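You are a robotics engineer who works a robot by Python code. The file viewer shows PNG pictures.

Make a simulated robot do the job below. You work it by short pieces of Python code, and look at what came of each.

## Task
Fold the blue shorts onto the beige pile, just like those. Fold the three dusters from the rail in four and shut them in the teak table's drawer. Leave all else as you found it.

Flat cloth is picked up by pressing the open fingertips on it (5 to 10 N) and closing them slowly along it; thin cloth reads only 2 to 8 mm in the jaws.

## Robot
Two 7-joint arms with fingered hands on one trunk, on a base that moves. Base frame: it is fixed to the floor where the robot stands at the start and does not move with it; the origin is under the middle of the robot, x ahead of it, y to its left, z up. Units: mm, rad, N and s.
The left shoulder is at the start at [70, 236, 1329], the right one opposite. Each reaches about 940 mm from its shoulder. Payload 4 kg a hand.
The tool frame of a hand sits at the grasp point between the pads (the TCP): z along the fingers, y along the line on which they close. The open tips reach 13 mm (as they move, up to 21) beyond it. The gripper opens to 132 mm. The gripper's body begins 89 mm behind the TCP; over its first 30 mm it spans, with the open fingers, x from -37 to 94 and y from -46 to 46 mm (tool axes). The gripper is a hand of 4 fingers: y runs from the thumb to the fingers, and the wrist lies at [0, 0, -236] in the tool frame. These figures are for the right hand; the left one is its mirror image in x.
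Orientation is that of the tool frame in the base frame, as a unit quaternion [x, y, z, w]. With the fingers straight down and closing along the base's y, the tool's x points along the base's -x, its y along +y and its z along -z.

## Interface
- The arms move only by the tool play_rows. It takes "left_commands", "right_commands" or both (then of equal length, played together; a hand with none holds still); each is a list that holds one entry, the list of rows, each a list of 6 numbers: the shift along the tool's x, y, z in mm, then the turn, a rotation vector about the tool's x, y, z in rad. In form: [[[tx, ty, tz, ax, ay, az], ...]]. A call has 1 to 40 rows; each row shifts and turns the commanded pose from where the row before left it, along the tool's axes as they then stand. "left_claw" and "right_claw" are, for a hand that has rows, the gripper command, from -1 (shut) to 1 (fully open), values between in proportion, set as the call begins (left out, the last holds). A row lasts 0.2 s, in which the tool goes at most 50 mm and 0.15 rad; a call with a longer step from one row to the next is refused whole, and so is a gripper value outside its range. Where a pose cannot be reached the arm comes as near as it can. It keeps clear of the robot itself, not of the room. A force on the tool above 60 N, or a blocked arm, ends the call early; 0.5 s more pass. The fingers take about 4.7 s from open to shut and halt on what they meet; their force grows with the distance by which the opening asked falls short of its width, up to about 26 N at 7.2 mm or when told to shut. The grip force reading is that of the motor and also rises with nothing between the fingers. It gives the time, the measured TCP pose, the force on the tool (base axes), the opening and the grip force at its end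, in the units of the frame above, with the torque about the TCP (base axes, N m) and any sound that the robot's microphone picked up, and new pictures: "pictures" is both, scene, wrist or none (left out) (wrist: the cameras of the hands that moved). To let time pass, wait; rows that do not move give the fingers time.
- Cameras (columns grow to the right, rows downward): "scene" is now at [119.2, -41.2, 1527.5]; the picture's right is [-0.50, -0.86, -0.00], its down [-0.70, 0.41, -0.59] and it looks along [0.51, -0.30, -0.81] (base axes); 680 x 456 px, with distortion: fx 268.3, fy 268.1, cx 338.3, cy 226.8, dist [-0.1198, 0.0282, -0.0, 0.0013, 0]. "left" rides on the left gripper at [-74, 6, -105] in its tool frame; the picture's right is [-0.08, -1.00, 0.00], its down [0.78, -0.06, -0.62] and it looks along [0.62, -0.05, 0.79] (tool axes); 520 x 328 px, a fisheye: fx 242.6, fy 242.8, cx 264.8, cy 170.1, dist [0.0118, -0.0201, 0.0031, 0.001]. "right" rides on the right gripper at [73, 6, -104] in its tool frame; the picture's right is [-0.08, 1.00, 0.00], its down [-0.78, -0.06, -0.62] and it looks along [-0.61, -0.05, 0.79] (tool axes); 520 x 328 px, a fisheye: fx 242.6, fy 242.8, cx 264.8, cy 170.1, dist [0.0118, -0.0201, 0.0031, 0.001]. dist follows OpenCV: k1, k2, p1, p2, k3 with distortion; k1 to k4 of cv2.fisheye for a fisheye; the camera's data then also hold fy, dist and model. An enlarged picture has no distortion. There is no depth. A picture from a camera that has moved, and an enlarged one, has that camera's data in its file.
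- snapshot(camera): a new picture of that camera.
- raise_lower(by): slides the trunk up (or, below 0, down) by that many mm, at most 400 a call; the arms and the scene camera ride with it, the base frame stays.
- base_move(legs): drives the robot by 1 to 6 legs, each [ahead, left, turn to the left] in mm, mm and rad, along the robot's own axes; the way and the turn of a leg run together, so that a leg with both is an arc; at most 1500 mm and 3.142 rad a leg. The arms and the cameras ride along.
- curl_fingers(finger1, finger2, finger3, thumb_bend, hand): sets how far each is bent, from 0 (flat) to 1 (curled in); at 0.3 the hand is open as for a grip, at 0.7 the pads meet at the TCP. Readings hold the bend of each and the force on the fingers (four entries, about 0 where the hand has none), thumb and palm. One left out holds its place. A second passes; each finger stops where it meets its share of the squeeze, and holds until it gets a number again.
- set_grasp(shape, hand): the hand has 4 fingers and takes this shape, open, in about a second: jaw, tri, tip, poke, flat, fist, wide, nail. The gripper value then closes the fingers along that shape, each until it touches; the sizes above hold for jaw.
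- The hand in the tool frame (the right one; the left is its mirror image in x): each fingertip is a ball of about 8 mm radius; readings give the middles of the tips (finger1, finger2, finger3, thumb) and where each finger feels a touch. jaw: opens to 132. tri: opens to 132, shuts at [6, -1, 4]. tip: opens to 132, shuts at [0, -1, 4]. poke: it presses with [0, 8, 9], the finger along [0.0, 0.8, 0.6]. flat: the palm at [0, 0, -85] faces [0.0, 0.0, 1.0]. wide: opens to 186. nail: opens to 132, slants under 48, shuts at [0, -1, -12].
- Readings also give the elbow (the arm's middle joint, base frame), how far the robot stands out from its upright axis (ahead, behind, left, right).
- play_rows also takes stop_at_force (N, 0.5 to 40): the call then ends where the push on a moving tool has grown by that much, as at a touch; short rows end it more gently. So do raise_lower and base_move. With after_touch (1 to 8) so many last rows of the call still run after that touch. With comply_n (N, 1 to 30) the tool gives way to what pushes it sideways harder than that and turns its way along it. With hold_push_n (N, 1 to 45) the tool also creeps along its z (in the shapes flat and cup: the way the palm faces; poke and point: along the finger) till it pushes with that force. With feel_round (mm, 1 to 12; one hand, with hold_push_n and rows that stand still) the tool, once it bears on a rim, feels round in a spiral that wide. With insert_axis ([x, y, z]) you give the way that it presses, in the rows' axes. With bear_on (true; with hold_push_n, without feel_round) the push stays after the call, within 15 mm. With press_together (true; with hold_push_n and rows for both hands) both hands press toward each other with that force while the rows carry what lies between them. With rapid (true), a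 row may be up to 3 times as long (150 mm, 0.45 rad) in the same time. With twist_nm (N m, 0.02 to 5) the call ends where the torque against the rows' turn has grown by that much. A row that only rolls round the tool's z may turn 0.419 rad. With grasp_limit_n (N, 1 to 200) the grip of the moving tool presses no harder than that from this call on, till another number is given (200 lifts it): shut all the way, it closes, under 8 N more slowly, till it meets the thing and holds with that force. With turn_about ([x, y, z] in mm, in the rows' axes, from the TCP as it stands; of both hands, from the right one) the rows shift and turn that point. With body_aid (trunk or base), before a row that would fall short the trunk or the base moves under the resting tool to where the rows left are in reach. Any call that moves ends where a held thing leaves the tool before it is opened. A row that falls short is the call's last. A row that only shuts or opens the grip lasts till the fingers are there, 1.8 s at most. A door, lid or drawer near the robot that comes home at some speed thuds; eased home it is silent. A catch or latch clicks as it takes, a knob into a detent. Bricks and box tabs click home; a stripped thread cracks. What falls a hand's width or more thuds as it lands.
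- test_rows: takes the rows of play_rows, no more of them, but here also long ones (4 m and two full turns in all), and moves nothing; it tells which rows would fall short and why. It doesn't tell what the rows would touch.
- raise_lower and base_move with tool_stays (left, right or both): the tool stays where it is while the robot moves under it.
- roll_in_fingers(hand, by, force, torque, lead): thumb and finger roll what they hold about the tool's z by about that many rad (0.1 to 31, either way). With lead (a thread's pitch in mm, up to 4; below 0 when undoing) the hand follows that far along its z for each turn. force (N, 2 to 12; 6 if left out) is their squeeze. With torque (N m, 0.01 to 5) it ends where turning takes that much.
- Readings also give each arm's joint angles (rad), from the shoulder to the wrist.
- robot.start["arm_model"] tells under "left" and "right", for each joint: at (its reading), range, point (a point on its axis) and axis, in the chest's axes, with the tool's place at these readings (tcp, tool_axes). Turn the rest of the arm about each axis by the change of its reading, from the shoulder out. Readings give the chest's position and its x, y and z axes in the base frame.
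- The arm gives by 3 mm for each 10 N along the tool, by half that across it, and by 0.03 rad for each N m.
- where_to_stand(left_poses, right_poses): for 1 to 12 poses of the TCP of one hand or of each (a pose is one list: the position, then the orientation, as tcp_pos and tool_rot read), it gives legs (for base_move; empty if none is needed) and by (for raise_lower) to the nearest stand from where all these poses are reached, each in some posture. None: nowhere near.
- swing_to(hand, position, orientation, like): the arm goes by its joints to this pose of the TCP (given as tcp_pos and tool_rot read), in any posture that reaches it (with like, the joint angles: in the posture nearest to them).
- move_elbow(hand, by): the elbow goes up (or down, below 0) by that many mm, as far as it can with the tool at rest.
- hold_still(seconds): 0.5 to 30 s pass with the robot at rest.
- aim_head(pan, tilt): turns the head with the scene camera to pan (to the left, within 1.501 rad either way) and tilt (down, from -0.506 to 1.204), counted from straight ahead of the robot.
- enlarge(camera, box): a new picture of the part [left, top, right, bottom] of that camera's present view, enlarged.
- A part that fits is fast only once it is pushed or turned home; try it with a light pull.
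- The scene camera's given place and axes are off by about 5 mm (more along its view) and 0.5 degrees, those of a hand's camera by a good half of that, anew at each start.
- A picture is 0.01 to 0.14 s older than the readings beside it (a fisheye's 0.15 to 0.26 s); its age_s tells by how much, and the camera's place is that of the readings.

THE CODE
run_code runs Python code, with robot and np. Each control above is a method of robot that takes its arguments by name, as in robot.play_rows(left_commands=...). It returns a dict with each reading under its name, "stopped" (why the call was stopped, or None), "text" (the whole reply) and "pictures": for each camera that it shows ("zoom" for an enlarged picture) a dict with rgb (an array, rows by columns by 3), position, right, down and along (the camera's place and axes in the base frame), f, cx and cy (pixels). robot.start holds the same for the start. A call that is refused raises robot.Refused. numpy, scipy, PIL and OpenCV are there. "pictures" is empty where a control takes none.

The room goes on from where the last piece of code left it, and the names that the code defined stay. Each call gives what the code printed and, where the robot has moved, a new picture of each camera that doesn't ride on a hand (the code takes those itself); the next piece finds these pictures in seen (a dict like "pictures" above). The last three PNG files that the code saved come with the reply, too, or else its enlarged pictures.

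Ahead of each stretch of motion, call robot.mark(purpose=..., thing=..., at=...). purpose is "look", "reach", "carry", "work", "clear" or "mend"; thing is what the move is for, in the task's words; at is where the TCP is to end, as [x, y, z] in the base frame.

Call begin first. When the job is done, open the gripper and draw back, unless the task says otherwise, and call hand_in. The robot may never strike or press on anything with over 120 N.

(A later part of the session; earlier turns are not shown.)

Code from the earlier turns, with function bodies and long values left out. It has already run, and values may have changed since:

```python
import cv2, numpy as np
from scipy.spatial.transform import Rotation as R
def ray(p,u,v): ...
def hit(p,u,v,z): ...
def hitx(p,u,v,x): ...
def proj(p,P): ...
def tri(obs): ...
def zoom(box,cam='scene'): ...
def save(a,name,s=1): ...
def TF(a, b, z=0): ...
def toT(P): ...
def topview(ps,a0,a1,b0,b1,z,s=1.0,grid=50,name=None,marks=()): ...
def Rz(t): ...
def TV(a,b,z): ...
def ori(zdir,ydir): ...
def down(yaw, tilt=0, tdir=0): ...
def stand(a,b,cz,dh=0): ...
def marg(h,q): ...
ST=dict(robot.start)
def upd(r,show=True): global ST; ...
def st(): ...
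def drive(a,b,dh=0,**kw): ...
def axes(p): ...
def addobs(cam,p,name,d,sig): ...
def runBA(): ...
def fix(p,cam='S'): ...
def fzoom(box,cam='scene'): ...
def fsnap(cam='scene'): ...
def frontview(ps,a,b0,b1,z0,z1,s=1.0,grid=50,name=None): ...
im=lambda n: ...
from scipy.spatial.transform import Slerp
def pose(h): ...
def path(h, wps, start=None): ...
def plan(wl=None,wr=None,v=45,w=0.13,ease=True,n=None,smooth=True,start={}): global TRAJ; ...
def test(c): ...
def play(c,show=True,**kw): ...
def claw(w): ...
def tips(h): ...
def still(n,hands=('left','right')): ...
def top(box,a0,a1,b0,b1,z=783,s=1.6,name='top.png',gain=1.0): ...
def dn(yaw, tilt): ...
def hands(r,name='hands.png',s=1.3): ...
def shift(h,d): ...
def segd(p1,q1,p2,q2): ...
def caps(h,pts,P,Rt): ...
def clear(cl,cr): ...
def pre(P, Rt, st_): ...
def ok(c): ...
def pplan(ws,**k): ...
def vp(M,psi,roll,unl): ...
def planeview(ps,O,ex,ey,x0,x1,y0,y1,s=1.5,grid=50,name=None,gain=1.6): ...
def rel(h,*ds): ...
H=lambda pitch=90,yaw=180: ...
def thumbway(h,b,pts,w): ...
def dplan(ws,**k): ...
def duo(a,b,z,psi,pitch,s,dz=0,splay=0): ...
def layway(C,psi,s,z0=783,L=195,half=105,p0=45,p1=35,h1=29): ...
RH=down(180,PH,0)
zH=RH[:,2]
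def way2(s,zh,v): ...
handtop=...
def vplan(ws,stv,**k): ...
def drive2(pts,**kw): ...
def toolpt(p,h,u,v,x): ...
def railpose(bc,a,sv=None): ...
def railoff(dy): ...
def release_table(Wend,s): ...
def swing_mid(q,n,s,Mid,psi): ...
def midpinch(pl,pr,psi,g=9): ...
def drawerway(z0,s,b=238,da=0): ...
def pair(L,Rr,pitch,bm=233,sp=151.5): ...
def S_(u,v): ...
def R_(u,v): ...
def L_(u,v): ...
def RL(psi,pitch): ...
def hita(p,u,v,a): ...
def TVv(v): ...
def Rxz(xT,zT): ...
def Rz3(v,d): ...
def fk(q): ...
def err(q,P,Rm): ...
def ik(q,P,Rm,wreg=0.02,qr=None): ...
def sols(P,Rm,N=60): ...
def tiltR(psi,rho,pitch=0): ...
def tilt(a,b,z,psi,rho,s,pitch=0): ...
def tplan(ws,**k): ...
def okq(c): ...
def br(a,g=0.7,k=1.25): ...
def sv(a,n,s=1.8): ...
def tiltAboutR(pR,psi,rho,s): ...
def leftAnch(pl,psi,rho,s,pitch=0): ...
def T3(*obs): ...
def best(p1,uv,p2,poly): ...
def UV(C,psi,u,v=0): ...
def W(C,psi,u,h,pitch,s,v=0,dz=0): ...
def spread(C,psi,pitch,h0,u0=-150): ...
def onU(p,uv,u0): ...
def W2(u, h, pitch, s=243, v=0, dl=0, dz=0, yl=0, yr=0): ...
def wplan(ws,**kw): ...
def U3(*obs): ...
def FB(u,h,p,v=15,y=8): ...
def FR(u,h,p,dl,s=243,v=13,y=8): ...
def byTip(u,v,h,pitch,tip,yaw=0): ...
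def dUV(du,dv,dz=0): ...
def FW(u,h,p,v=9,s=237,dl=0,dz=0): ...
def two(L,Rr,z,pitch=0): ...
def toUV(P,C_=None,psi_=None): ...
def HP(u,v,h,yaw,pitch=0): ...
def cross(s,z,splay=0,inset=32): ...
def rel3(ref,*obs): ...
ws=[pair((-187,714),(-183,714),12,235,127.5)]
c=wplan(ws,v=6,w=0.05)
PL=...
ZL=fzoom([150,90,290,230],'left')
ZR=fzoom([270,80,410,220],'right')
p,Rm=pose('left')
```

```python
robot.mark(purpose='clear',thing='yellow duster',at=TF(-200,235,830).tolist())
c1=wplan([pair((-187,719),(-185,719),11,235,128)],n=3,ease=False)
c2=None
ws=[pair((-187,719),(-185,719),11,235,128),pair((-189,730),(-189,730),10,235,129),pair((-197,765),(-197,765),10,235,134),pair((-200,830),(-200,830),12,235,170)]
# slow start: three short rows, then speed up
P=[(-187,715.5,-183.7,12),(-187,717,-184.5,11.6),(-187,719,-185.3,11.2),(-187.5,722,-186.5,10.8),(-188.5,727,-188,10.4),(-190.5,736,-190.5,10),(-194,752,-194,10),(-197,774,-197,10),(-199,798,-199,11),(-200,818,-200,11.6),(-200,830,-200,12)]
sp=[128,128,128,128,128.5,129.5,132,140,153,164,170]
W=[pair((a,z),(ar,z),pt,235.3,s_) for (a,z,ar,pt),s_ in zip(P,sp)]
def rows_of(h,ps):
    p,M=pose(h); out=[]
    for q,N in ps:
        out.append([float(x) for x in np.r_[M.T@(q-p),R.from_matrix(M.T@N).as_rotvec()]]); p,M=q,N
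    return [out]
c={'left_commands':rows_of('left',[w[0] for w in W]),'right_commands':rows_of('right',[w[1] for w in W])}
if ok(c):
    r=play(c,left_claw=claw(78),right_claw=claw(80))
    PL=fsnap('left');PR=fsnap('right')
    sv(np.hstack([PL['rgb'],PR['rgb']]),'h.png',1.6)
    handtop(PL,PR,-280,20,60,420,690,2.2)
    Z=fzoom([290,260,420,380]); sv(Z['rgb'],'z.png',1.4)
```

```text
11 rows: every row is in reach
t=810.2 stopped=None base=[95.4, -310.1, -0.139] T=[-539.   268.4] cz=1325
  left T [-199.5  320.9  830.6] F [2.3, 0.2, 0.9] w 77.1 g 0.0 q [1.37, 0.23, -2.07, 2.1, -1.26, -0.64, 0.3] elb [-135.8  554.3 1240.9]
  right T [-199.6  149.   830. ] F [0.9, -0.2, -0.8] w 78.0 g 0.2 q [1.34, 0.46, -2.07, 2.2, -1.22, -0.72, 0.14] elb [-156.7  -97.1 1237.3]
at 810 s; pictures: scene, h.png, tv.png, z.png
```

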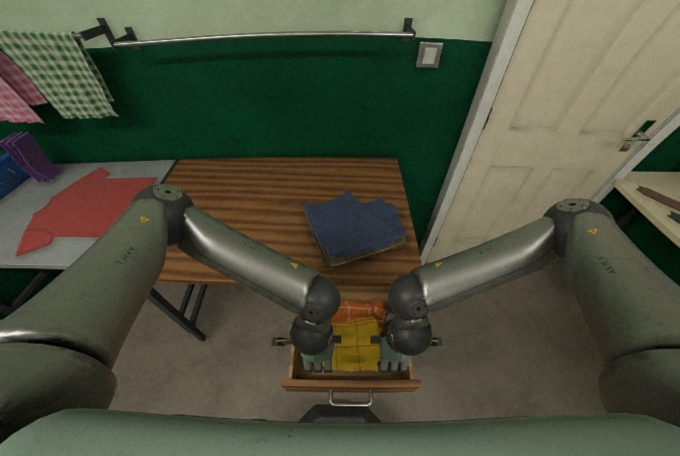

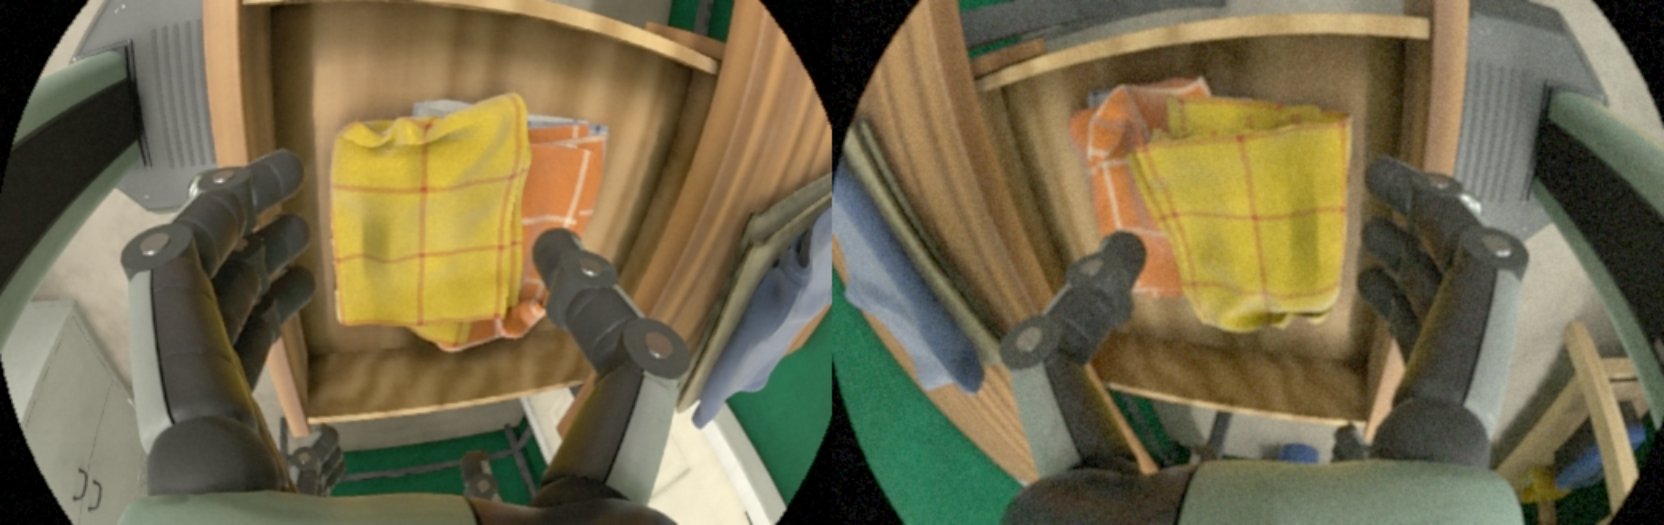

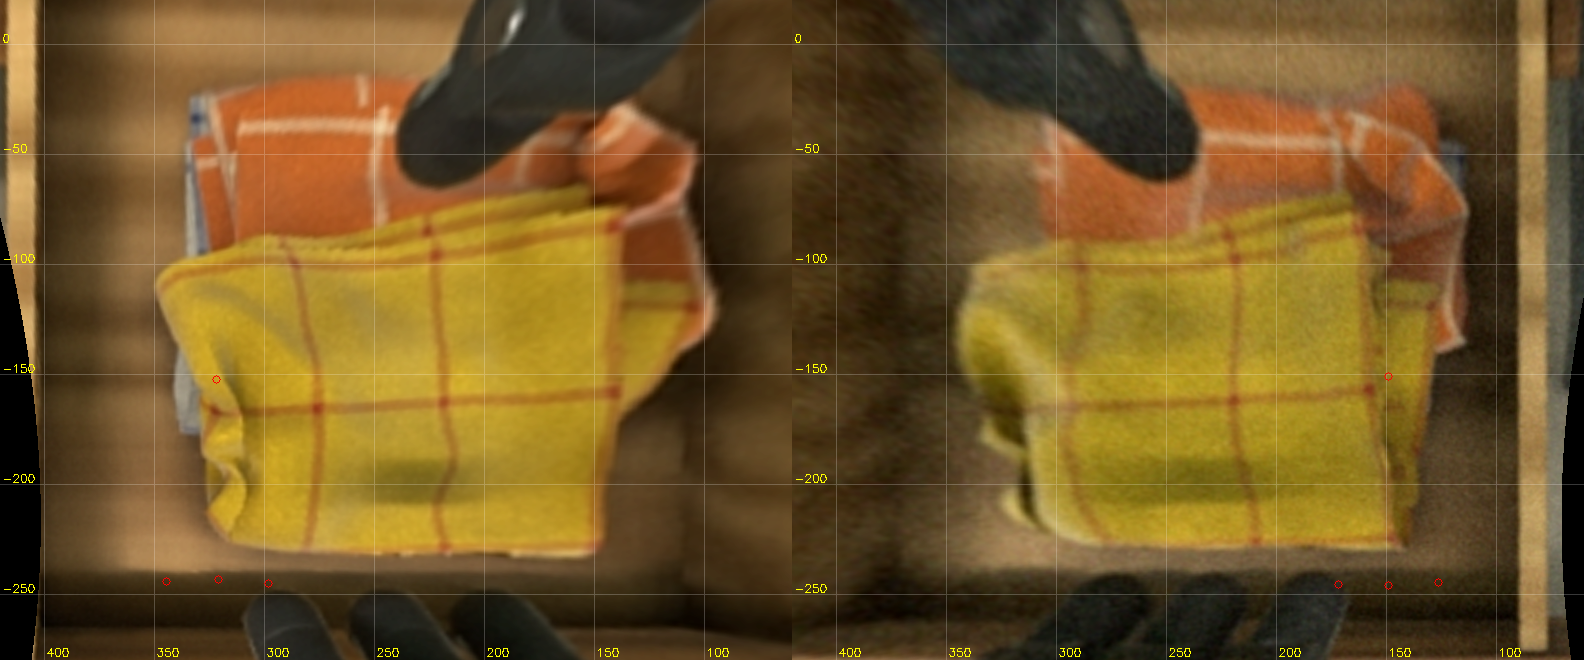

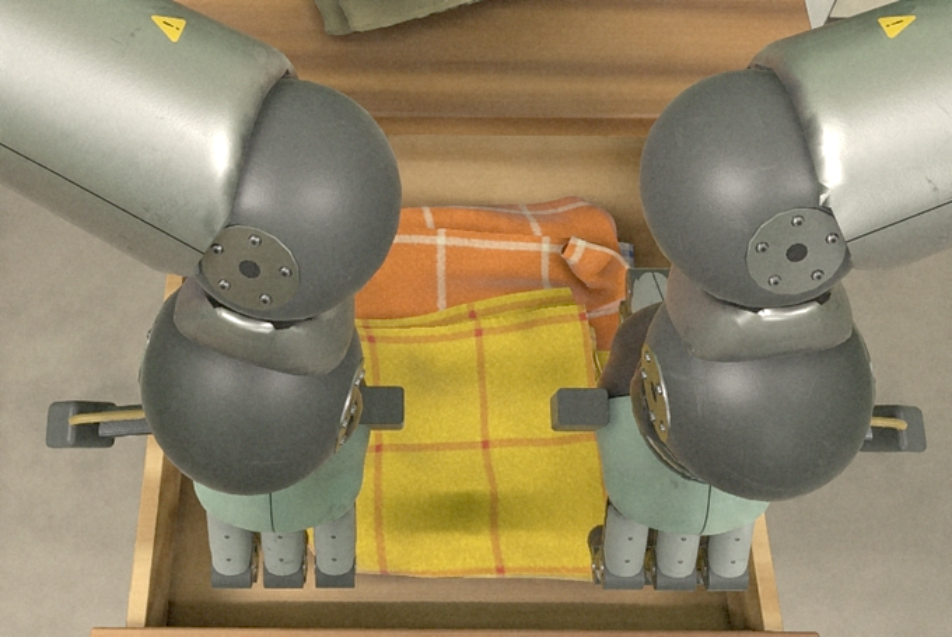

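```python
ZL=fzoom([195,40,395,240],'left'); ZR=fzoom([135,30,335,230],'right')
sv(ZL['rgb'],'zl.png',2.0); sv(ZR['rgb'],'zr.png',2.0)
```

```text
at 810 s; pictures: zl.png, zr.png
```

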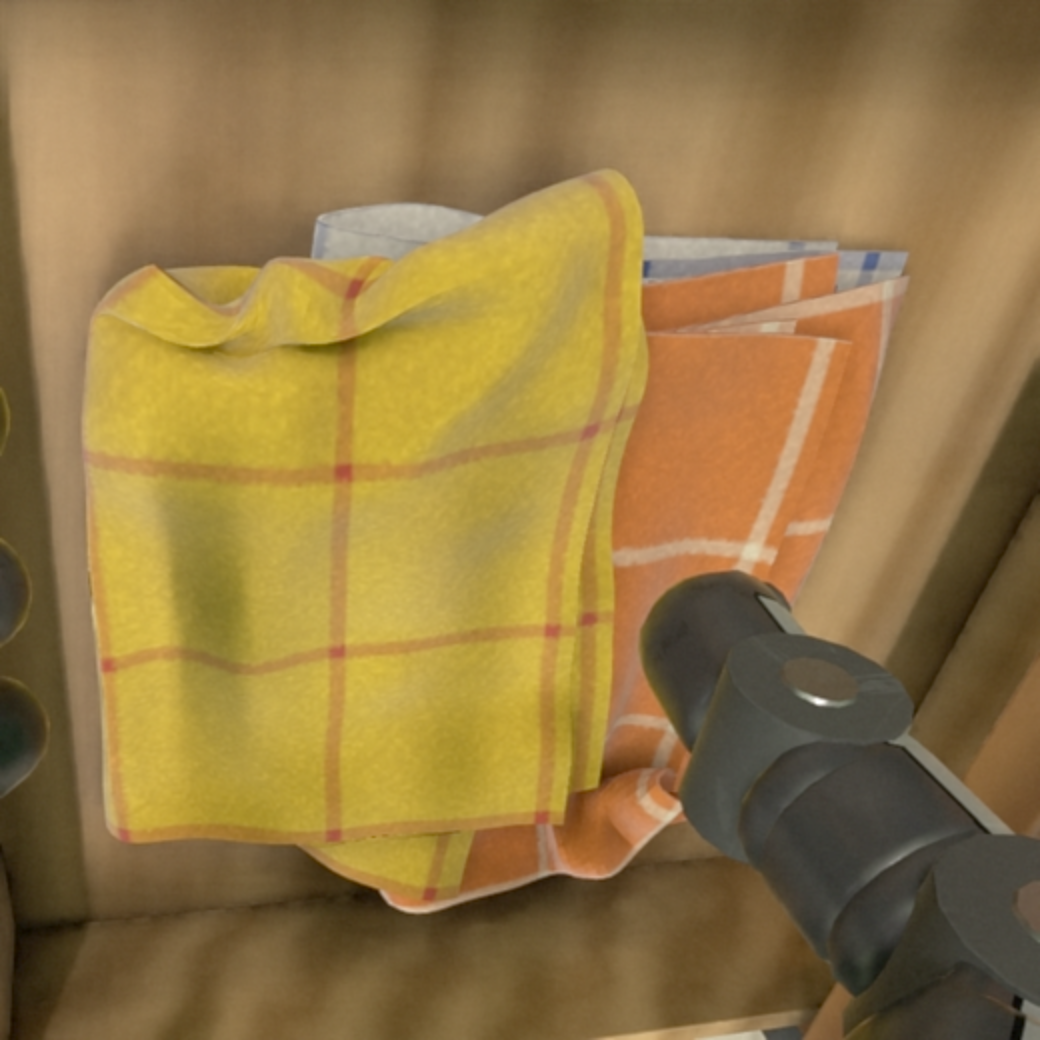

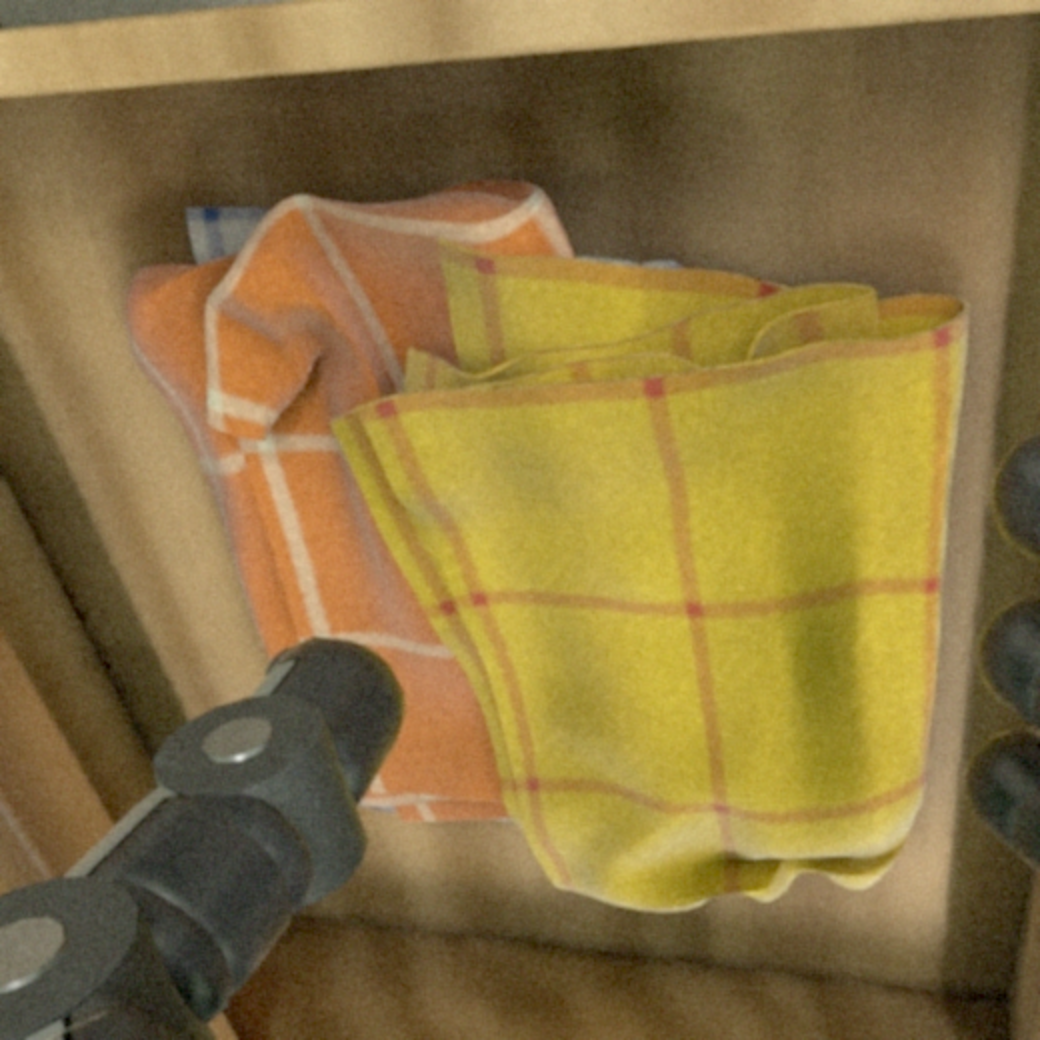

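```python
k=2.0
for nm,l,r_ in [('mid',(337,652),(695,608)),('midL',(344,471),(720,808)),('farR',(541,817),(388,410)),('nearR',(124,835),(942,338)),('midR',(334,835),(654,387)),('farmid',(552,631),(479,599)),('farL',(590,432),(533,785)),('nearmid',(108,664),(932,585)),('botR',(430,894),(486,266)),('wave sq',(355,288),(735,880)),('wave top',(345,340),(730,857)),('cone',(560,190),(650,908)),('w2',(280,258),(768,898)),('w3',(152,266),(862,886)),('or',(660,790),(245,415))]:
    print(nm,T3((ZL,*l),(ZR,*r_)))
```

```text
mid (array([-163.1,  218.6,  691.9]), [0.4, 0.4])
midL (array([-168.4,  281.8,  703.1]), [0.3, 0.3])
farR (array([-93.5, 157.8, 707. ]), [1.5, 1.5])
nearR (array([-226.2,  148.1,  689.4]), [0.9, 0.9])
midR (array([-161.2,  153.8,  703.3]), [0.2, 0.2])
farmid (array([-96.4, 220.3, 689.1]), [1.5, 1.5])
farL (array([-102.2,  287.2,  693.7]), [1.6, 1.6])
nearmid (array([-227.6,  213.2,  684.3]), [0.6, 0.6])
botR (array([-127.1,  125.9,  708.2]), [0.9, 0.9])
wave sq (array([-168.2,  322.7,  693.4]), [1.2, 1.2])
wave top (array([-168.5,  311. ,  694.3]), [0.0, 0.0])
cone (array([-129.5,  345. ,  692.7]), [7.6, 7.6])
w2 (array([-182.5,  328.8,  693.8]), [2.0, 2.0])
w3 (array([-211.9,  325. ,  688.2]), [0.4, 0.4])
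or (array([-49.5, 160.9, 702.1]), [2.0, 2.0])
at 810 s; pictures: none, as the robot has not moved
```

```python
for nm,l,r_ in [('top',(563,824),(360,411)),('2nd',(598,788),(332,423)),('bot',(460,897),(438,241))]:
    print(nm,T3((ZL,*l),(ZR,*r_)))
for z in (690,700):
    print(z,[toT(hit(ZR,u/k,v/k,z)).round(0) for u,v in [(360,411),(332,423),(410,348),(438,241),(965,303),(872,288)]])
Z2=fzoom([190,55,320,135],'right'); sv(Z2['rgb'],'zr.png',2.6)
Z3=fzoom([345,300,395,375]); sv(Z3['rgb'],'z.png',1.4)
```

```text
top (array([-87.2, 157. , 710. ]), [2.0, 2.0])
2nd (array([-72.7, 163.4, 701.1]), [2.2, 2.2])
bot (array([-115.8,  121. ,  706.6]), [1.5, 1.5])
690 [array([-77., 164., 690.]), array([-68., 167., 690.]), array([-96., 148., 690.]), array([-110.,  124.,  690.]), array([-230.,  141.,  690.]), array([-209.,  137.,  690.])]
700 [array([-83., 160., 700.]), array([-75., 163., 700.]), array([-101.,  145.,  700.]), array([-114.,  122.,  700.]), array([-229.,  138.,  700.]), array([-210.,  135.,  700.])]
at 810 s; pictures: zr.png, z.png
```

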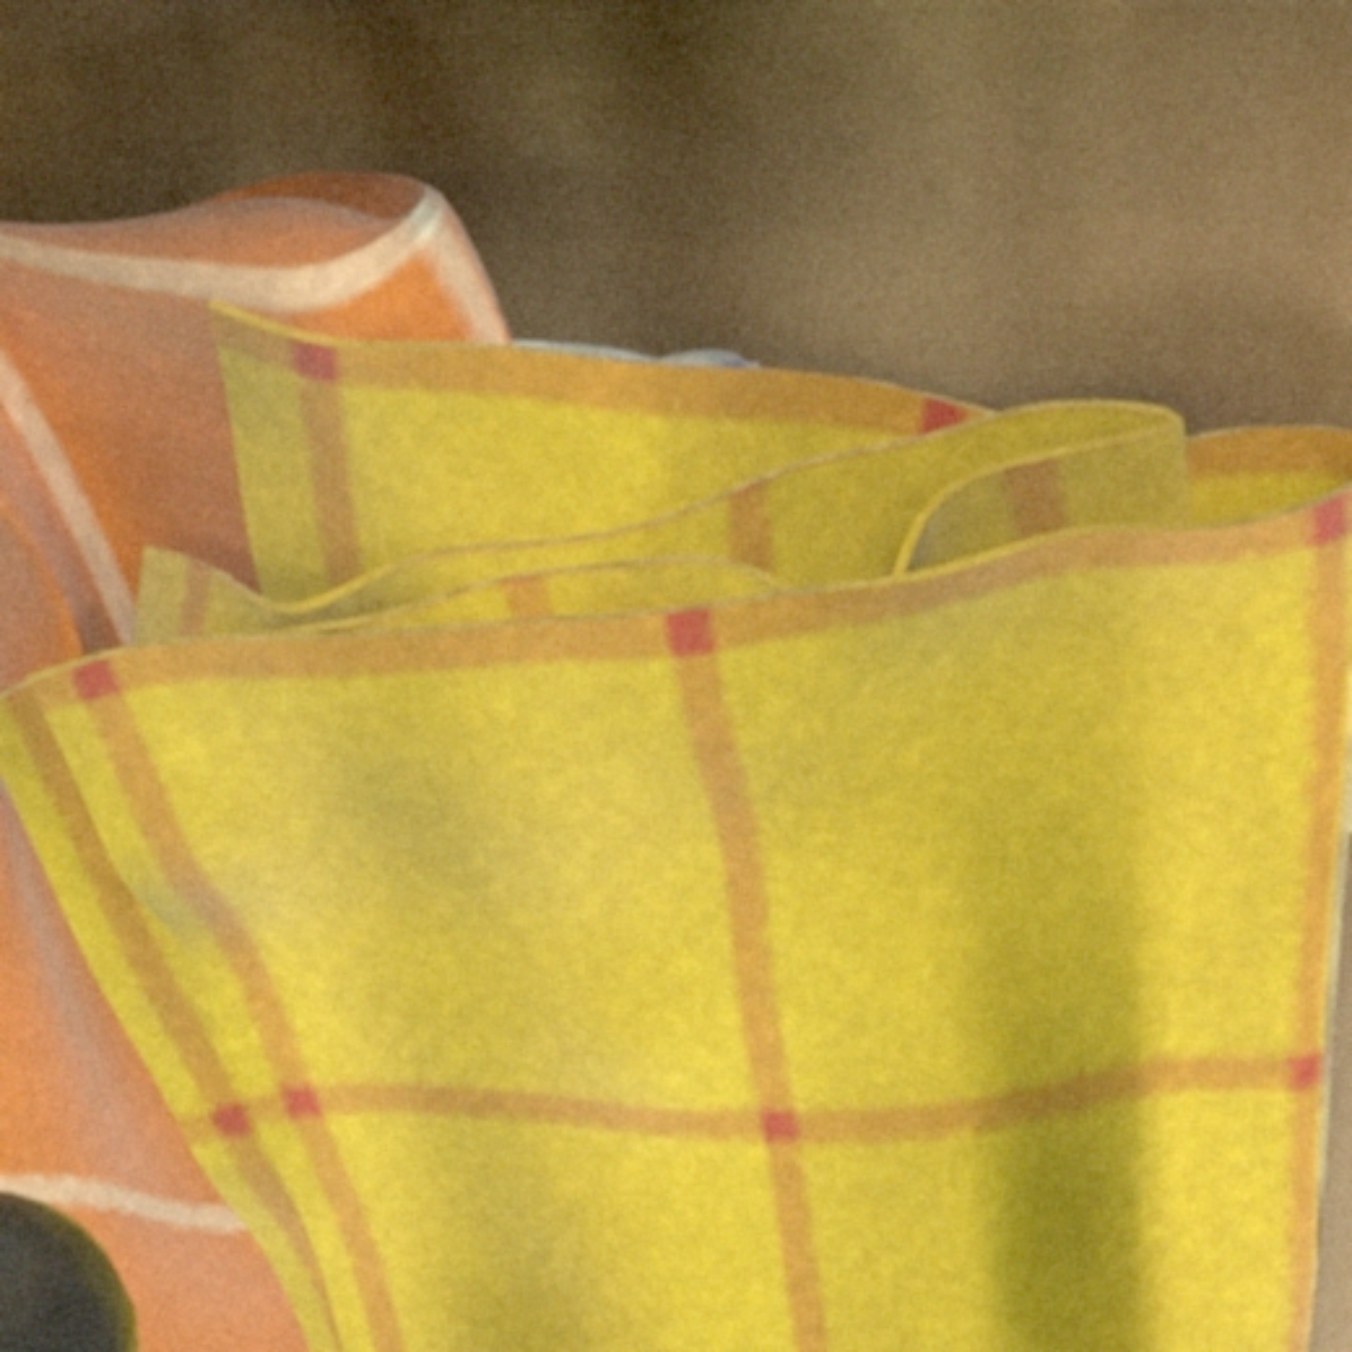

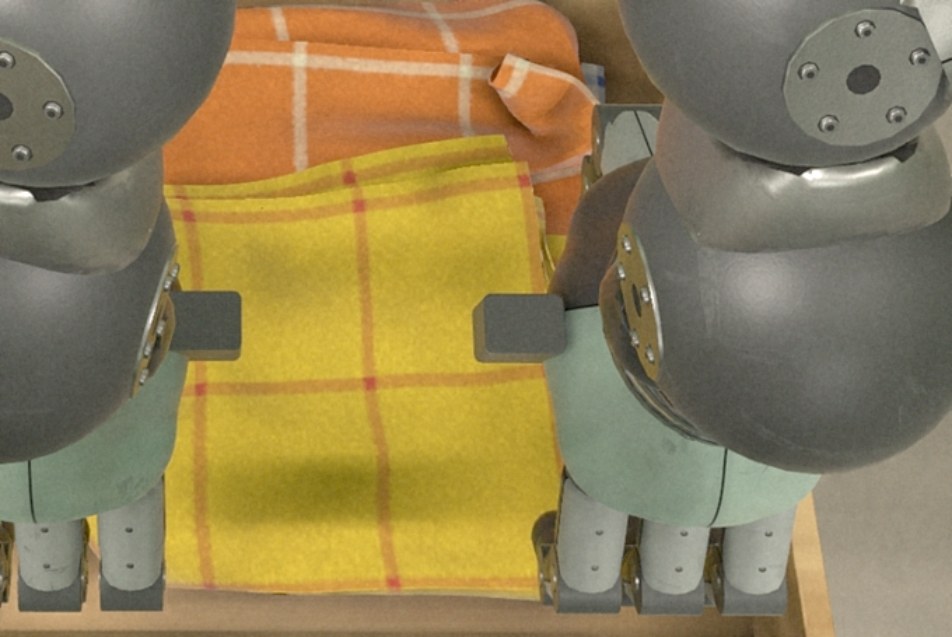

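```python
print(RH, zH)
RH=down(180,52,0); zH=RH[:,2]
G=TF(-318,249,694)
pre=G-35*zH
wr=[(TF(-262,165,835),down(180,22,0)),(TF(-335,215,800),down(180,42,0)),(pre+np.array([0,0,8.]),RH)]
wl=[(TF(-215,370,850),down(180,12,0)),(TF(-235,440,875),down(180,12,0)),(TF(-250,490,890),down(180,12,0))]
c=plan(wl,wr,v=30); ok(c)
c=plan(None,wr+[(G,RH)],v=30); ok(c)
c=plan(None,wr+[(G,RH),(TF(-20,250,697),RH)],v=40); ok(c)
print(robot.test_rows(**{k_:[v[0][:40]] for k_,v in c.items()})['text'][:900])
print({k_:v for k_,v in ST.items() if 'stands' in k_ or 'chest' in k_})
```

```text
[[-0.1 -0.6  0.8]
 [-1.   0.1 -0.1]
 [-0.  -0.8 -0.6]] [ 0.8 -0.1 -0.6]
11 rows: left hand would fall short: row 10 (row 10: joint 4, 5 at its end (1 is at the shoulder); short by 11.0 mm and 0.0 rad; the last pose is in reach with the trunk moved by 50.0 mm; with body_aid the robot looks for a place from which the rows are in reach)
12 rows: right hand would fall short: row 4, 5, 6, 7, 8, 9 (row 4: the arm would meet the robot's body; short by 21.0 mm and 0.07 rad; another posture of the arm reaches the last pose; with body_aid the robot looks for a place from which the rows are in reach)
17 rows: right hand would fall short: row 3, 4, 5, 6, 7 (row 3: the arm would meet the robot's body; short by 16.0 mm and 0.052 rad; another posture of the arm reaches the last pose; with body_aid the robot looks for a place from which the rows are in reach)
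right hand would fall short: row 3, 4, 5, 6, 7 (row 3: the arm would meet the robot's body; short by 16.0 mm and 0.052 rad; another posture of the arm reaches the last pose; with body_aid the robot looks for a place from which the rows are in reach)
right fingertips at the last pose, as now bent (base frame): [[579.0, -420.0, 657.0], [582.0, -398.0, 656.0], [585.0, -375.0, 656.0], [639.0, -406.0, 734.0]]
{'stands out': [480.0, 290.0, 360.0, 440.0], 'chest position': [98.6, -313.0, 1325.0], 'chest axes': [[0.9904, -0.1382, -0.0032], [0.1382, 0.9904, 0.0005], [0.003, -0.001, 1.0]]}
at 810 s; pictures: scene
```

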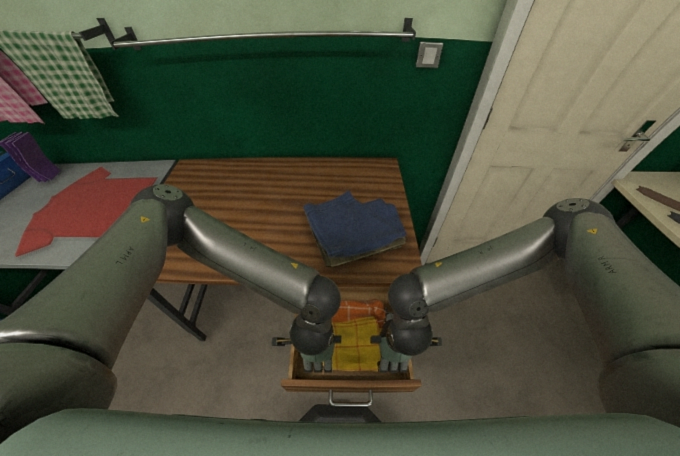

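```python
for d in (80,100,120,140,160):
    o=TV(d,0,0)
    wr=[(TF(-205,175,815),down(180,24,0)),(TF(-345+d,225,770),down(180,44,0)),(pre+o+np.array([0,0,4.]),RH)]
    c=plan(None,wr+[(G+o,RH),(TF(-20,250,697)+o,RH)],v=30); print(d,okq(c))
for wl in ([(TF(-190,380,850),down(180,14,0)),(TF(-170,450,880),down(180,18,0))],):
    print(okq(plan(wl,None,v=30)))
```

```text
80 (False, 'right hand would fall short: row 4, 5, 6, 7, 8, 10, 11, 12, 13, 14, 15, 16, 17, 18, 19, 20 (row 4: joint 3, 5 at its end (1 is at the shoulder); short by 8.0 mm and 0.035 rad; another posture of the arm reaches the last pose; with body_aid the robot looks for a place from which the rows are in reach)')
100 (False, 'right hand would fall short: row 4, 5, 6, 7 (row 4: joint 3, 5 at its end (1 is at the shoulder); short by 6.0 mm and 0.035 rad; another posture of the arm reaches the last pose; with body_aid the robot looks for a place from which the rows are in reach)')
120 (False, 'right hand would fall short: row 5, 6, 7, 10, 11, 12, 13, 14, 15, 16, 17, 18, 19, 20 (row 5: joint 3, 5 at its end (1 is at the shoulder); short by 26.0 mm and 0.14 rad; another posture of the arm reaches the last pose; with body_aid the robot looks for a place from which the rows are in reach)')
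140 (False, 'right hand would fall short: row 5, 6, 7, 10, 11, 12, 13, 14, 15, 16, 17, 18, 19, 20 (row 5: joint 3, 5 at its end (1 is at the shoulder); short by 21.0 mm and 0.105 rad; another posture of the arm reaches the last pose; with body_aid the robot looks for a place from which the rows are in reach)')
160 (False, 'right hand would fall short: row 5, 6, 7, 9, 10, 11, 12, 13, 14, 15, 16, 17, 18, 19, 20 (row 5: joint 3, 5 at its end (1 is at the shoulder); short by 15.0 mm and 0.07 rad; another posture of the arm reaches the last pose; with body_aid the robot looks for a place from which the rows are in reach)')
(True, 'every row is in reach')
at 810 s; pictures: scene
```

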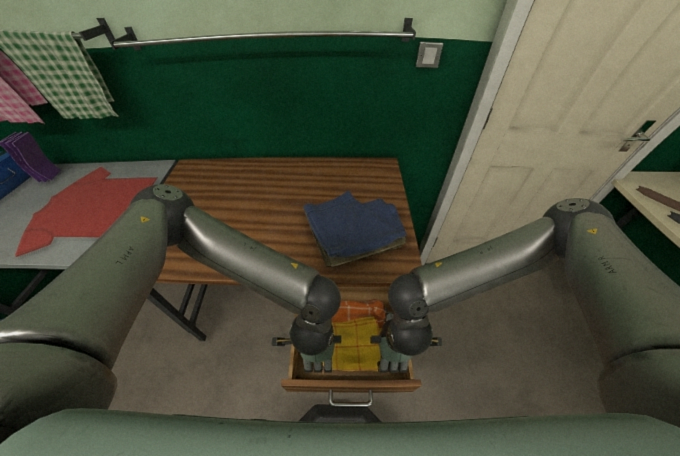

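```python
res=[]
for pt in (42,46,52):
  for (d,db,dz) in ((100,0,0),(100,0,50),(100,50,0),(100,50,50),(140,50,50),(140,0,60),(60,60,0),(0,120,0)):
    Rm=down(180,pt,0); zz=Rm[:,2]; o=TV(d,-db,0)+np.array([0,0,dz])
    G_=TF(-320,228,695)+o
    p0=pose('right')[0]
    wr=[((p0+G_-35*zz)/2+np.array([0,0,15.]),down(180,(pt+12)/2,0)),(G_-35*zz,Rm),(G_,Rm),(TF(-20,229,697)+o,Rm)]
    c=plan(None,wr,v=30); g,t=okq(c); print(pt,d,db,dz,g,'' if g else t[29:150])
```

```text
42 100 0 0 False row 5, 6, 9 (row 5: joint 3, 5 at its end (1 is at the shoulder); short by 28.0 mm and 0.087 rad; another posture of the 
42 100 0 50 False row 4, 5, 8, 9, 10, 11, 12, 13, 14, 15, 16, 17, 18 (row 4: joint 2, 3, 5 at its end (1 is at the shoulder); short by 6.0 
42 100 50 0 False row 4, 5 (row 4: joint 3, 5 at its end (1 is at the shoulder); short by 5.0 mm and 0.017 rad; another posture of the arm 
42 100 50 50 False row 4, 5 (row 4: joint 3, 5 at its end (1 is at the shoulder); short by 10.0 mm and 0.052 rad; another posture of the arm
42 140 50 50 False row 5 (row 5: joint 3, 5 at its end (1 is at the shoulder); short by 22.0 mm and 0.122 rad; another posture of the arm re
42 140 0 60 False row 5, 7, 8, 9, 10, 11, 12, 13, 14, 15, 16, 17, 18 (row 5: joint 3, 5 at its end (1 is at the shoulder); short by 17.0 mm
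42 60 60 0 False row 4, 5, 6 (row 4: joint 3, 5 at its end (1 is at the shoulder); short by 21.0 mm and 0.07 rad; another posture of the a
42 0 120 0 False row 4, 5, 6, 7 (row 4: joint 3, 5 at its end (1 is at the shoulder); short by 12.0 mm and 0.035 rad; another posture of t
46 100 0 0 False row 5, 6 (row 5: joint 3, 5 at its end (1 is at the shoulder); short by 31.0 mm and 0.105 rad; another posture of the arm
46 100 0 50 False row 4, 5, 6, 8, 9, 10, 11, 12, 13, 14, 15, 16, 17, 18 (row 4: joint 3, 5 at its end (1 is at the shoulder); short by 9.0 
46 100 50 0 False row 4, 5, 6 (row 4: joint 3, 5 at its end (1 is at the shoulder); short by 9.0 mm and 0.052 rad; another posture of the a
46 100 50 50 False row 4, 5, 6 (row 4: joint 3, 5 at its end (1 is at the shoulder); short by 10.0 mm and 0.07 rad; another posture of the a
46 140 50 50 False row 5, 6 (row 5: joint 3, 5 at its end (1 is at the shoulder); short by 21.0 mm and 0.122 rad; another posture of the arm
46 140 0 60 False row 5, 6, 7, 8, 9, 10, 11, 12, 13, 14, 15, 16, 17, 18 (row 5: joint 3, 5 at its end (1 is at the shoulder); short by 25.0
46 60 60 0 False row 4, 5, 6 (row 4: joint 3, 5 at its end (1 is at the shoulder); short by 18.0 mm and 0.07 rad; another posture of the a
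46 0 120 0 False row 4, 5, 6, 7, 8 (row 4: joint 3, 5 at its end (1 is at the shoulder); short by 19.0 mm and 0.07 rad; another posture of
52 100 0 0 False row 4, 5, 6, 7 (row 4: joint 3, 5 at its end (1 is at the shoulder); short by 7.0 mm and 0.035 rad; another posture of th
52 100 0 50 False row 4, 5, 6, 7, 9, 10, 11, 12, 13, 14, 15, 16, 17, 18, 19 (row 4: joint 3, 5 at its end (1 is at the shoulder); short by 
52 100 50 0 False row 4, 5, 6, 7 (row 4: joint 3, 5 at its end (1 is at the shoulder); short by 8.0 mm and 0.052 rad; another posture of th
52 100 50 50 False row 4, 5, 6, 7 (row 4: joint 3, 5 at its end (1 is at the shoulder); short by 7.0 mm and 0.07 rad; another posture of the
52 140 50 50 False row 5, 6, 7 (row 5: joint 3, 5 at its end (1 is at the shoulder); short by 16.0 mm and 0.122 rad; another posture of the 
52 140 0 60 False row 5, 6, 7, 8, 9, 10, 11, 12, 13, 14, 15, 16, 17, 18, 19 (row 5: joint 3, 5 at its end (1 is at the shoulder); short by 
52 60 60 0 False row 4, 5, 6, 7 (row 4: joint 3, 5 at its end (1 is at the shoulder); short by 18.0 mm and 0.087 rad; another posture of t
52 0 120 0 False row 4, 5, 6, 7, 8 (row 4: joint 3, 5 at its end (1 is at the shoulder); short by 27.0 mm and 0.105 rad; another posture o
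at 810 s; pictures: scene
```

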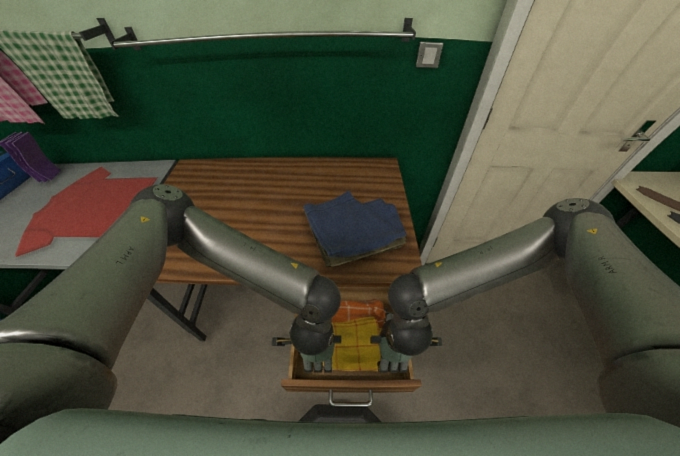

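```python
good=[]
for yaw in (180,150,120,90):
  for pt in (35,45):
    for td in (0,25):
      for b_ in (135,):
        Rm=down(yaw,pt,td)
        Rmid=R.from_matrix(np.stack([pose('right')[1],Rm])); Rmid=Slerp([0,1],Rmid)(0.55).as_matrix()
        wr=[(TF(-300,b_,805),Rmid),(TF(-335,b_,740),Rm),(TF(-320,b_,716),Rm),(TF(-12,b_,716),Rm)]
        c=plan(None,wr,v=30); g,t=okq(c); print(yaw,pt,td,b_,g,'' if g else t[29:170])
```

```text
180 35 0 135 False row 5, 6, 7 (row 5: joint 3, 5 at its end (1 is at the shoulder); short by 24.0 mm and 0.07 rad; another posture of the arm reaches the last 
180 35 25 135 False row 7, 8, 9, 10, 11, 12, 13, 14, 15, 16, 17, 18, 19, 20 (row 7: joint 3, 5 at its end (1 is at the shoulder); short by 11.0 mm and 0.017 rad;
180 45 0 135 False row 4, 5, 6, 7 (row 4: joint 3, 5 at its end (1 is at the shoulder); short by 18.0 mm and 0.07 rad; another posture of the arm reaches the la
180 45 25 135 False row 8, 9, 10, 11, 12, 13, 14, 15, 16, 17, 18, 19, 20 (row 8: joint 3, 5, 6 at its end (1 is at the shoulder); short by 29.0 mm and 0.017 rad;
150 35 0 135 False row 5, 6, 7 (row 5: joint 3, 5 at its end (1 is at the shoulder); short by 23.0 mm and 0.105 rad; another posture of the arm reaches the last
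150 35 25 135 False row 5 (row 5: joint 3 at its end (1 is at the shoulder); short by 20.0 mm and 0.105 rad; another posture of the arm reaches the last pose; wi
150 45 0 135 False row 4, 5, 6, 7 (row 4: joint 3, 5 at its end (1 is at the shoulder); short by 18.0 mm and 0.087 rad; another posture of the arm reaches the l
150 45 25 135 False row 4 (row 4: the arm can't take that pose from this posture; short by 20.0 mm and 0.105 rad; another posture of the arm reaches the last pos
120 35 0 135 False row 6, 7, 8, 9 (row 6: joint 3, 5 at its end (1 is at the shoulder); short by 16.0 mm and 0.122 rad; another posture of the arm reaches the l
120 35 25 135 True 
120 45 0 135 False row 5, 6, 7, 8, 9, 10 (row 5: joint 3, 5 at its end (1 is at the shoulder); short by 10.0 mm and 0.07 rad; another posture of the arm reaches
120 45 25 135 True 
90 35 0 135 False row 8, 9, 10, 11, 12, 13, 25, 26 (row 8: joint 3, 5 at its end (1 is at the shoulder); short by 11.0 mm and 0.122 rad; another posture of the
90 35 25 135 True 
90 45 0 135 False row 21, 22, 23, 24, 25, 26 (row 21: joint 3 at its end (1 is at the shoulder); short by 19.0 mm and 0.0 rad; another posture of the arm reach
90 45 25 135 True
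at 810 s; pictures: scene
```

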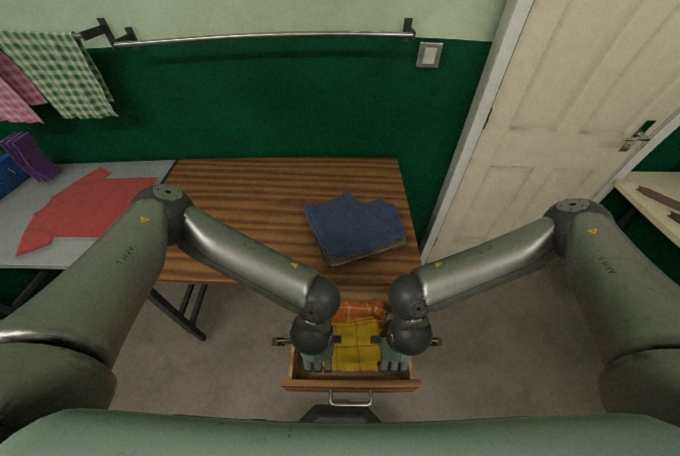

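```python
Tm=np.stack([TV(1,0,0),TV(0,1,0),np.array([0,0,1.])])
def handpts(w=0):
    h=w/2; P={}
    for i,x in enumerate((23,0,-23)):
        P['tip%d'%(i+1)]=([x,8+h,5],8); P['dip%d'%(i+1)]=([x,27+h*.8,-12],11); P['pip%d'%(i+1)]=([x,42+h*.45,-46],12); P['mcp%d'%(i+1)]=([x,35,-100],14)
    P['ttip']=([0,-10-h,4],8); P['tdip']=([0,-29-h*.8,-12],11); P['tpip']=([0,-44-h*.45,-46],12)
    P['body']=([-37,-46,-89],0);P['body2']=([-37,46,-89],0);P['cam']=([90,6,-104],20)
    return P
for yaw,pt,td in ((100,48,25),(110,48,22),(90,48,22),(105,50,25)):
    Rm=down(yaw,pt,td); M=Tm@Rm
    print(yaw,pt,td,{n:(int(round((M@np.array(p))[0]+r)),int(round((M@np.array(p))[1])),int(round((M@np.array(p))[2]))) for n,(p,r) in handpts().items()})
    Rmid=Slerp([0,1],R.from_matrix(np.stack([pose('right')[1],Rm])))(0.55).as_matrix()
    for b_,z_ in ((135,700),(125,700),(135,712)):
        wr=[(TF(-305,b_,810),Rmid),(TF(-345,b_,740),Rm),(TF(-330,b_,z_),Rm),(TF(-8,b_,z_),Rm)]
        c=plan(None,wr,v=30); g,t=okq(c); print('   ',b_,z_,g,'' if g else t[29:170])
S,zz=top([270,340,430,420],-380,-200,30,450,747,2.2)
```

```text
100 48 25 {'tip1': (-7, 8, -18), 'dip1': (-20, 21, -3), 'pip1': (-46, 25, 22), 'mcp1': (-78, 1, 57), 'tip2': (9, 9, -2), 'dip2': (-4, 22, 13), 'pip2': (-30, 25, 39), 'mcp2': (-62, 2, 74), 'tip3': (25, 10, 15), 'dip3': (12, 23, 30), 'pip3': (-14, 26, 55), 'mcp3': (-46, 3, 90), 'ttip': (13, -8, -5), 'tdip': (10, -31, 2), 'tpip': (-8, -56, 22), 'body': (-23, -70, 77), 'body2': (-46, 17, 95), 'cam': (-114, -30, 6)}
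    135 700 True 
    125 700 True 
    135 712 True 
110 48 22 {'tip1': (-6, 4, -20), 'dip1': (-21, 17, -8), 'pip1': (-49, 21, 15), 'mcp1': (-82, 0, 51), 'tip2': (9, 9, -3), 'dip2': (-7, 22, 9), 'pip2': (-35, 26, 32), 'mcp2': (-67, 5, 68), 'tip3': (23, 14, 14), 'dip3': (8, 27, 26), 'pip3': (-20, 31, 49), 'mcp3': (-53, 10, 85), 'ttip': (14, -8, -3), 'tdip': (13, -30, 7), 'tpip': (-4, -54, 30), 'body': (-22, -60, 86), 'body2': (-54, 26, 88), 'cam': (-111, -43, 3)}
    135 700 True 
    125 700 True 
    135 712 True 
90 48 22 {'tip1': (-6, 12, -17), 'dip1': (-17, 25, 0), 'pip1': (-41, 30, 27), 'mcp1': (-75, 8, 61), 'tip2': (11, 9, -1), 'dip2': (0, 22, 16), 'pip2': (-25, 27, 42), 'mcp2': (-59, 6, 77), 'tip3': (27, 6, 15), 'dip3': (16, 20, 31), 'pip3': (-8, 25, 58), 'mcp3': (-42, 3, 93), 'ttip': (12, -8, -5), 'tdip': (6, -31, 0), 'tpip': (-15, -55, 19), 'body': (-30, -73, 72), 'body2': (-40, 15, 98), 'cam': (-117, -13, 9)}
    135 700 True 
    125 700 True 
    135 712 True 
105 50 25 {'tip1': (-6, 7, -20), 'dip1': (-21, 19, -6), 'pip1': (-48, 22, 18), 'mcp1': (-81, -2, 52), 'tip2': (9, 9, -2), 'dip2': (-6, 21, 11), 'pip2': (-33, 25, 35), 'mcp2': (-66, 1, 69), 'tip3': (24, 12, 15), 'dip3': (9, 24, 29), 'pip3': (-18, 27, 53), 'mcp3': (-52, 3, 86), 'ttip': (14, -8, -4), 'tdip': (12, -31, 4), 'tpip': (-6, -56, 24), 'body': (-23, -68, 79), 'body2': (-52, 18, 91), 'cam': (-112, -38, 0)}
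    135 700 True 
    125 700 True 
    135 712 True
at 810 s; pictures: scene, top.png
```

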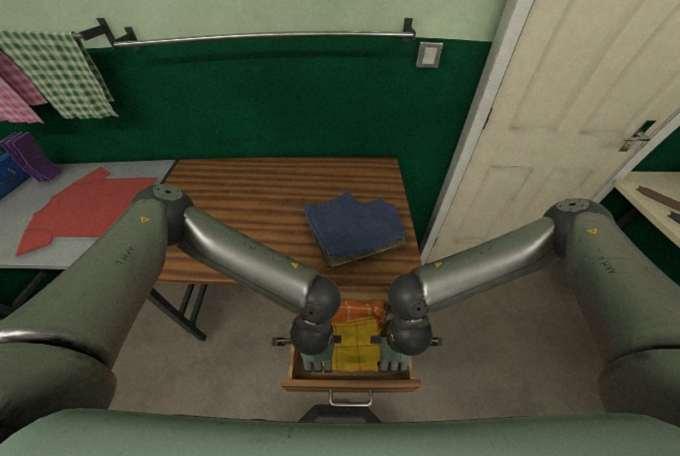

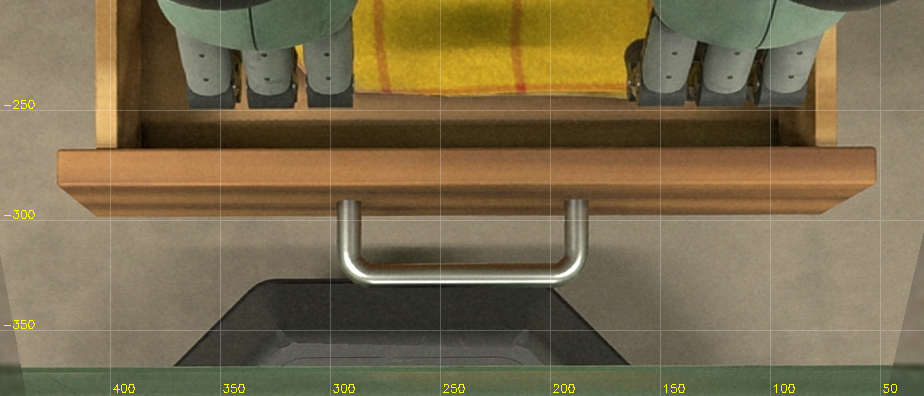

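```python
RP=down(103,49,25)
Rmid=Slerp([0,1],R.from_matrix(np.stack([pose('right')[1],RP])))(0.55).as_matrix()
wr=[(TF(-305,135,812),Rmid),(TF(-342,130,745),RP),(TF(-322,130,699),RP)]
wl=[(TF(-195,385,852),down(180,14,0)),(TF(-180,430,870),down(180,17,0)),(TF(-170,460,882),down(180,18,0))]
c=plan(wl,wr,v=28,w=0.11)
cc=plan(None,wr+[(TF(-8,130,699),RP)],v=30)
if ok(c) and ok(cc):
    c=plan(wl,wr,v=28,w=0.11)
    robot.mark(purpose='reach',thing="teak table's drawer",at=TF(-322,130,699).tolist())
    r=play(c,right_claw=claw(14),pictures='wrist')
    PR=fsnap('right'); sv(PR['rgb'],'h.png',1.8)
    print(tips('right'))
    S,zz=top([285,255,415,385],-290,110,40,440,690,2.2)
```

```text
18 rows: every row is in reach
26 rows: every row is in reach
t=815.1 stopped=None base=[95.4, -310.1, -0.139] T=[-539.   268.4] cz=1325
  left T [-169.9  458.8  881.3] F [2.4, 0.4, 1.1] w 77.1 g 0.1 q [1.54, 0.72, -2.16, 2.37, -1.13, -0.75, -0.02] elb [-193.7  712.7 1298.9]
  right T [-321.9  130.8  698.1] F [1.0, 0.8, 0.0] w 14.1 g 0.1 q [0.06, 0.78, -1.9, 1.77, 1.13, -0.36, -0.81] elb [-462.6 -192.3 1058.2]
[[-338.   144.5  680.1]
 [-322.7  146.5  696.3]
 [-307.5  148.4  713.9]
 [-314.1  115.5  692.7]]
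at 815 s; pictures: scene, h.png, top.png
```

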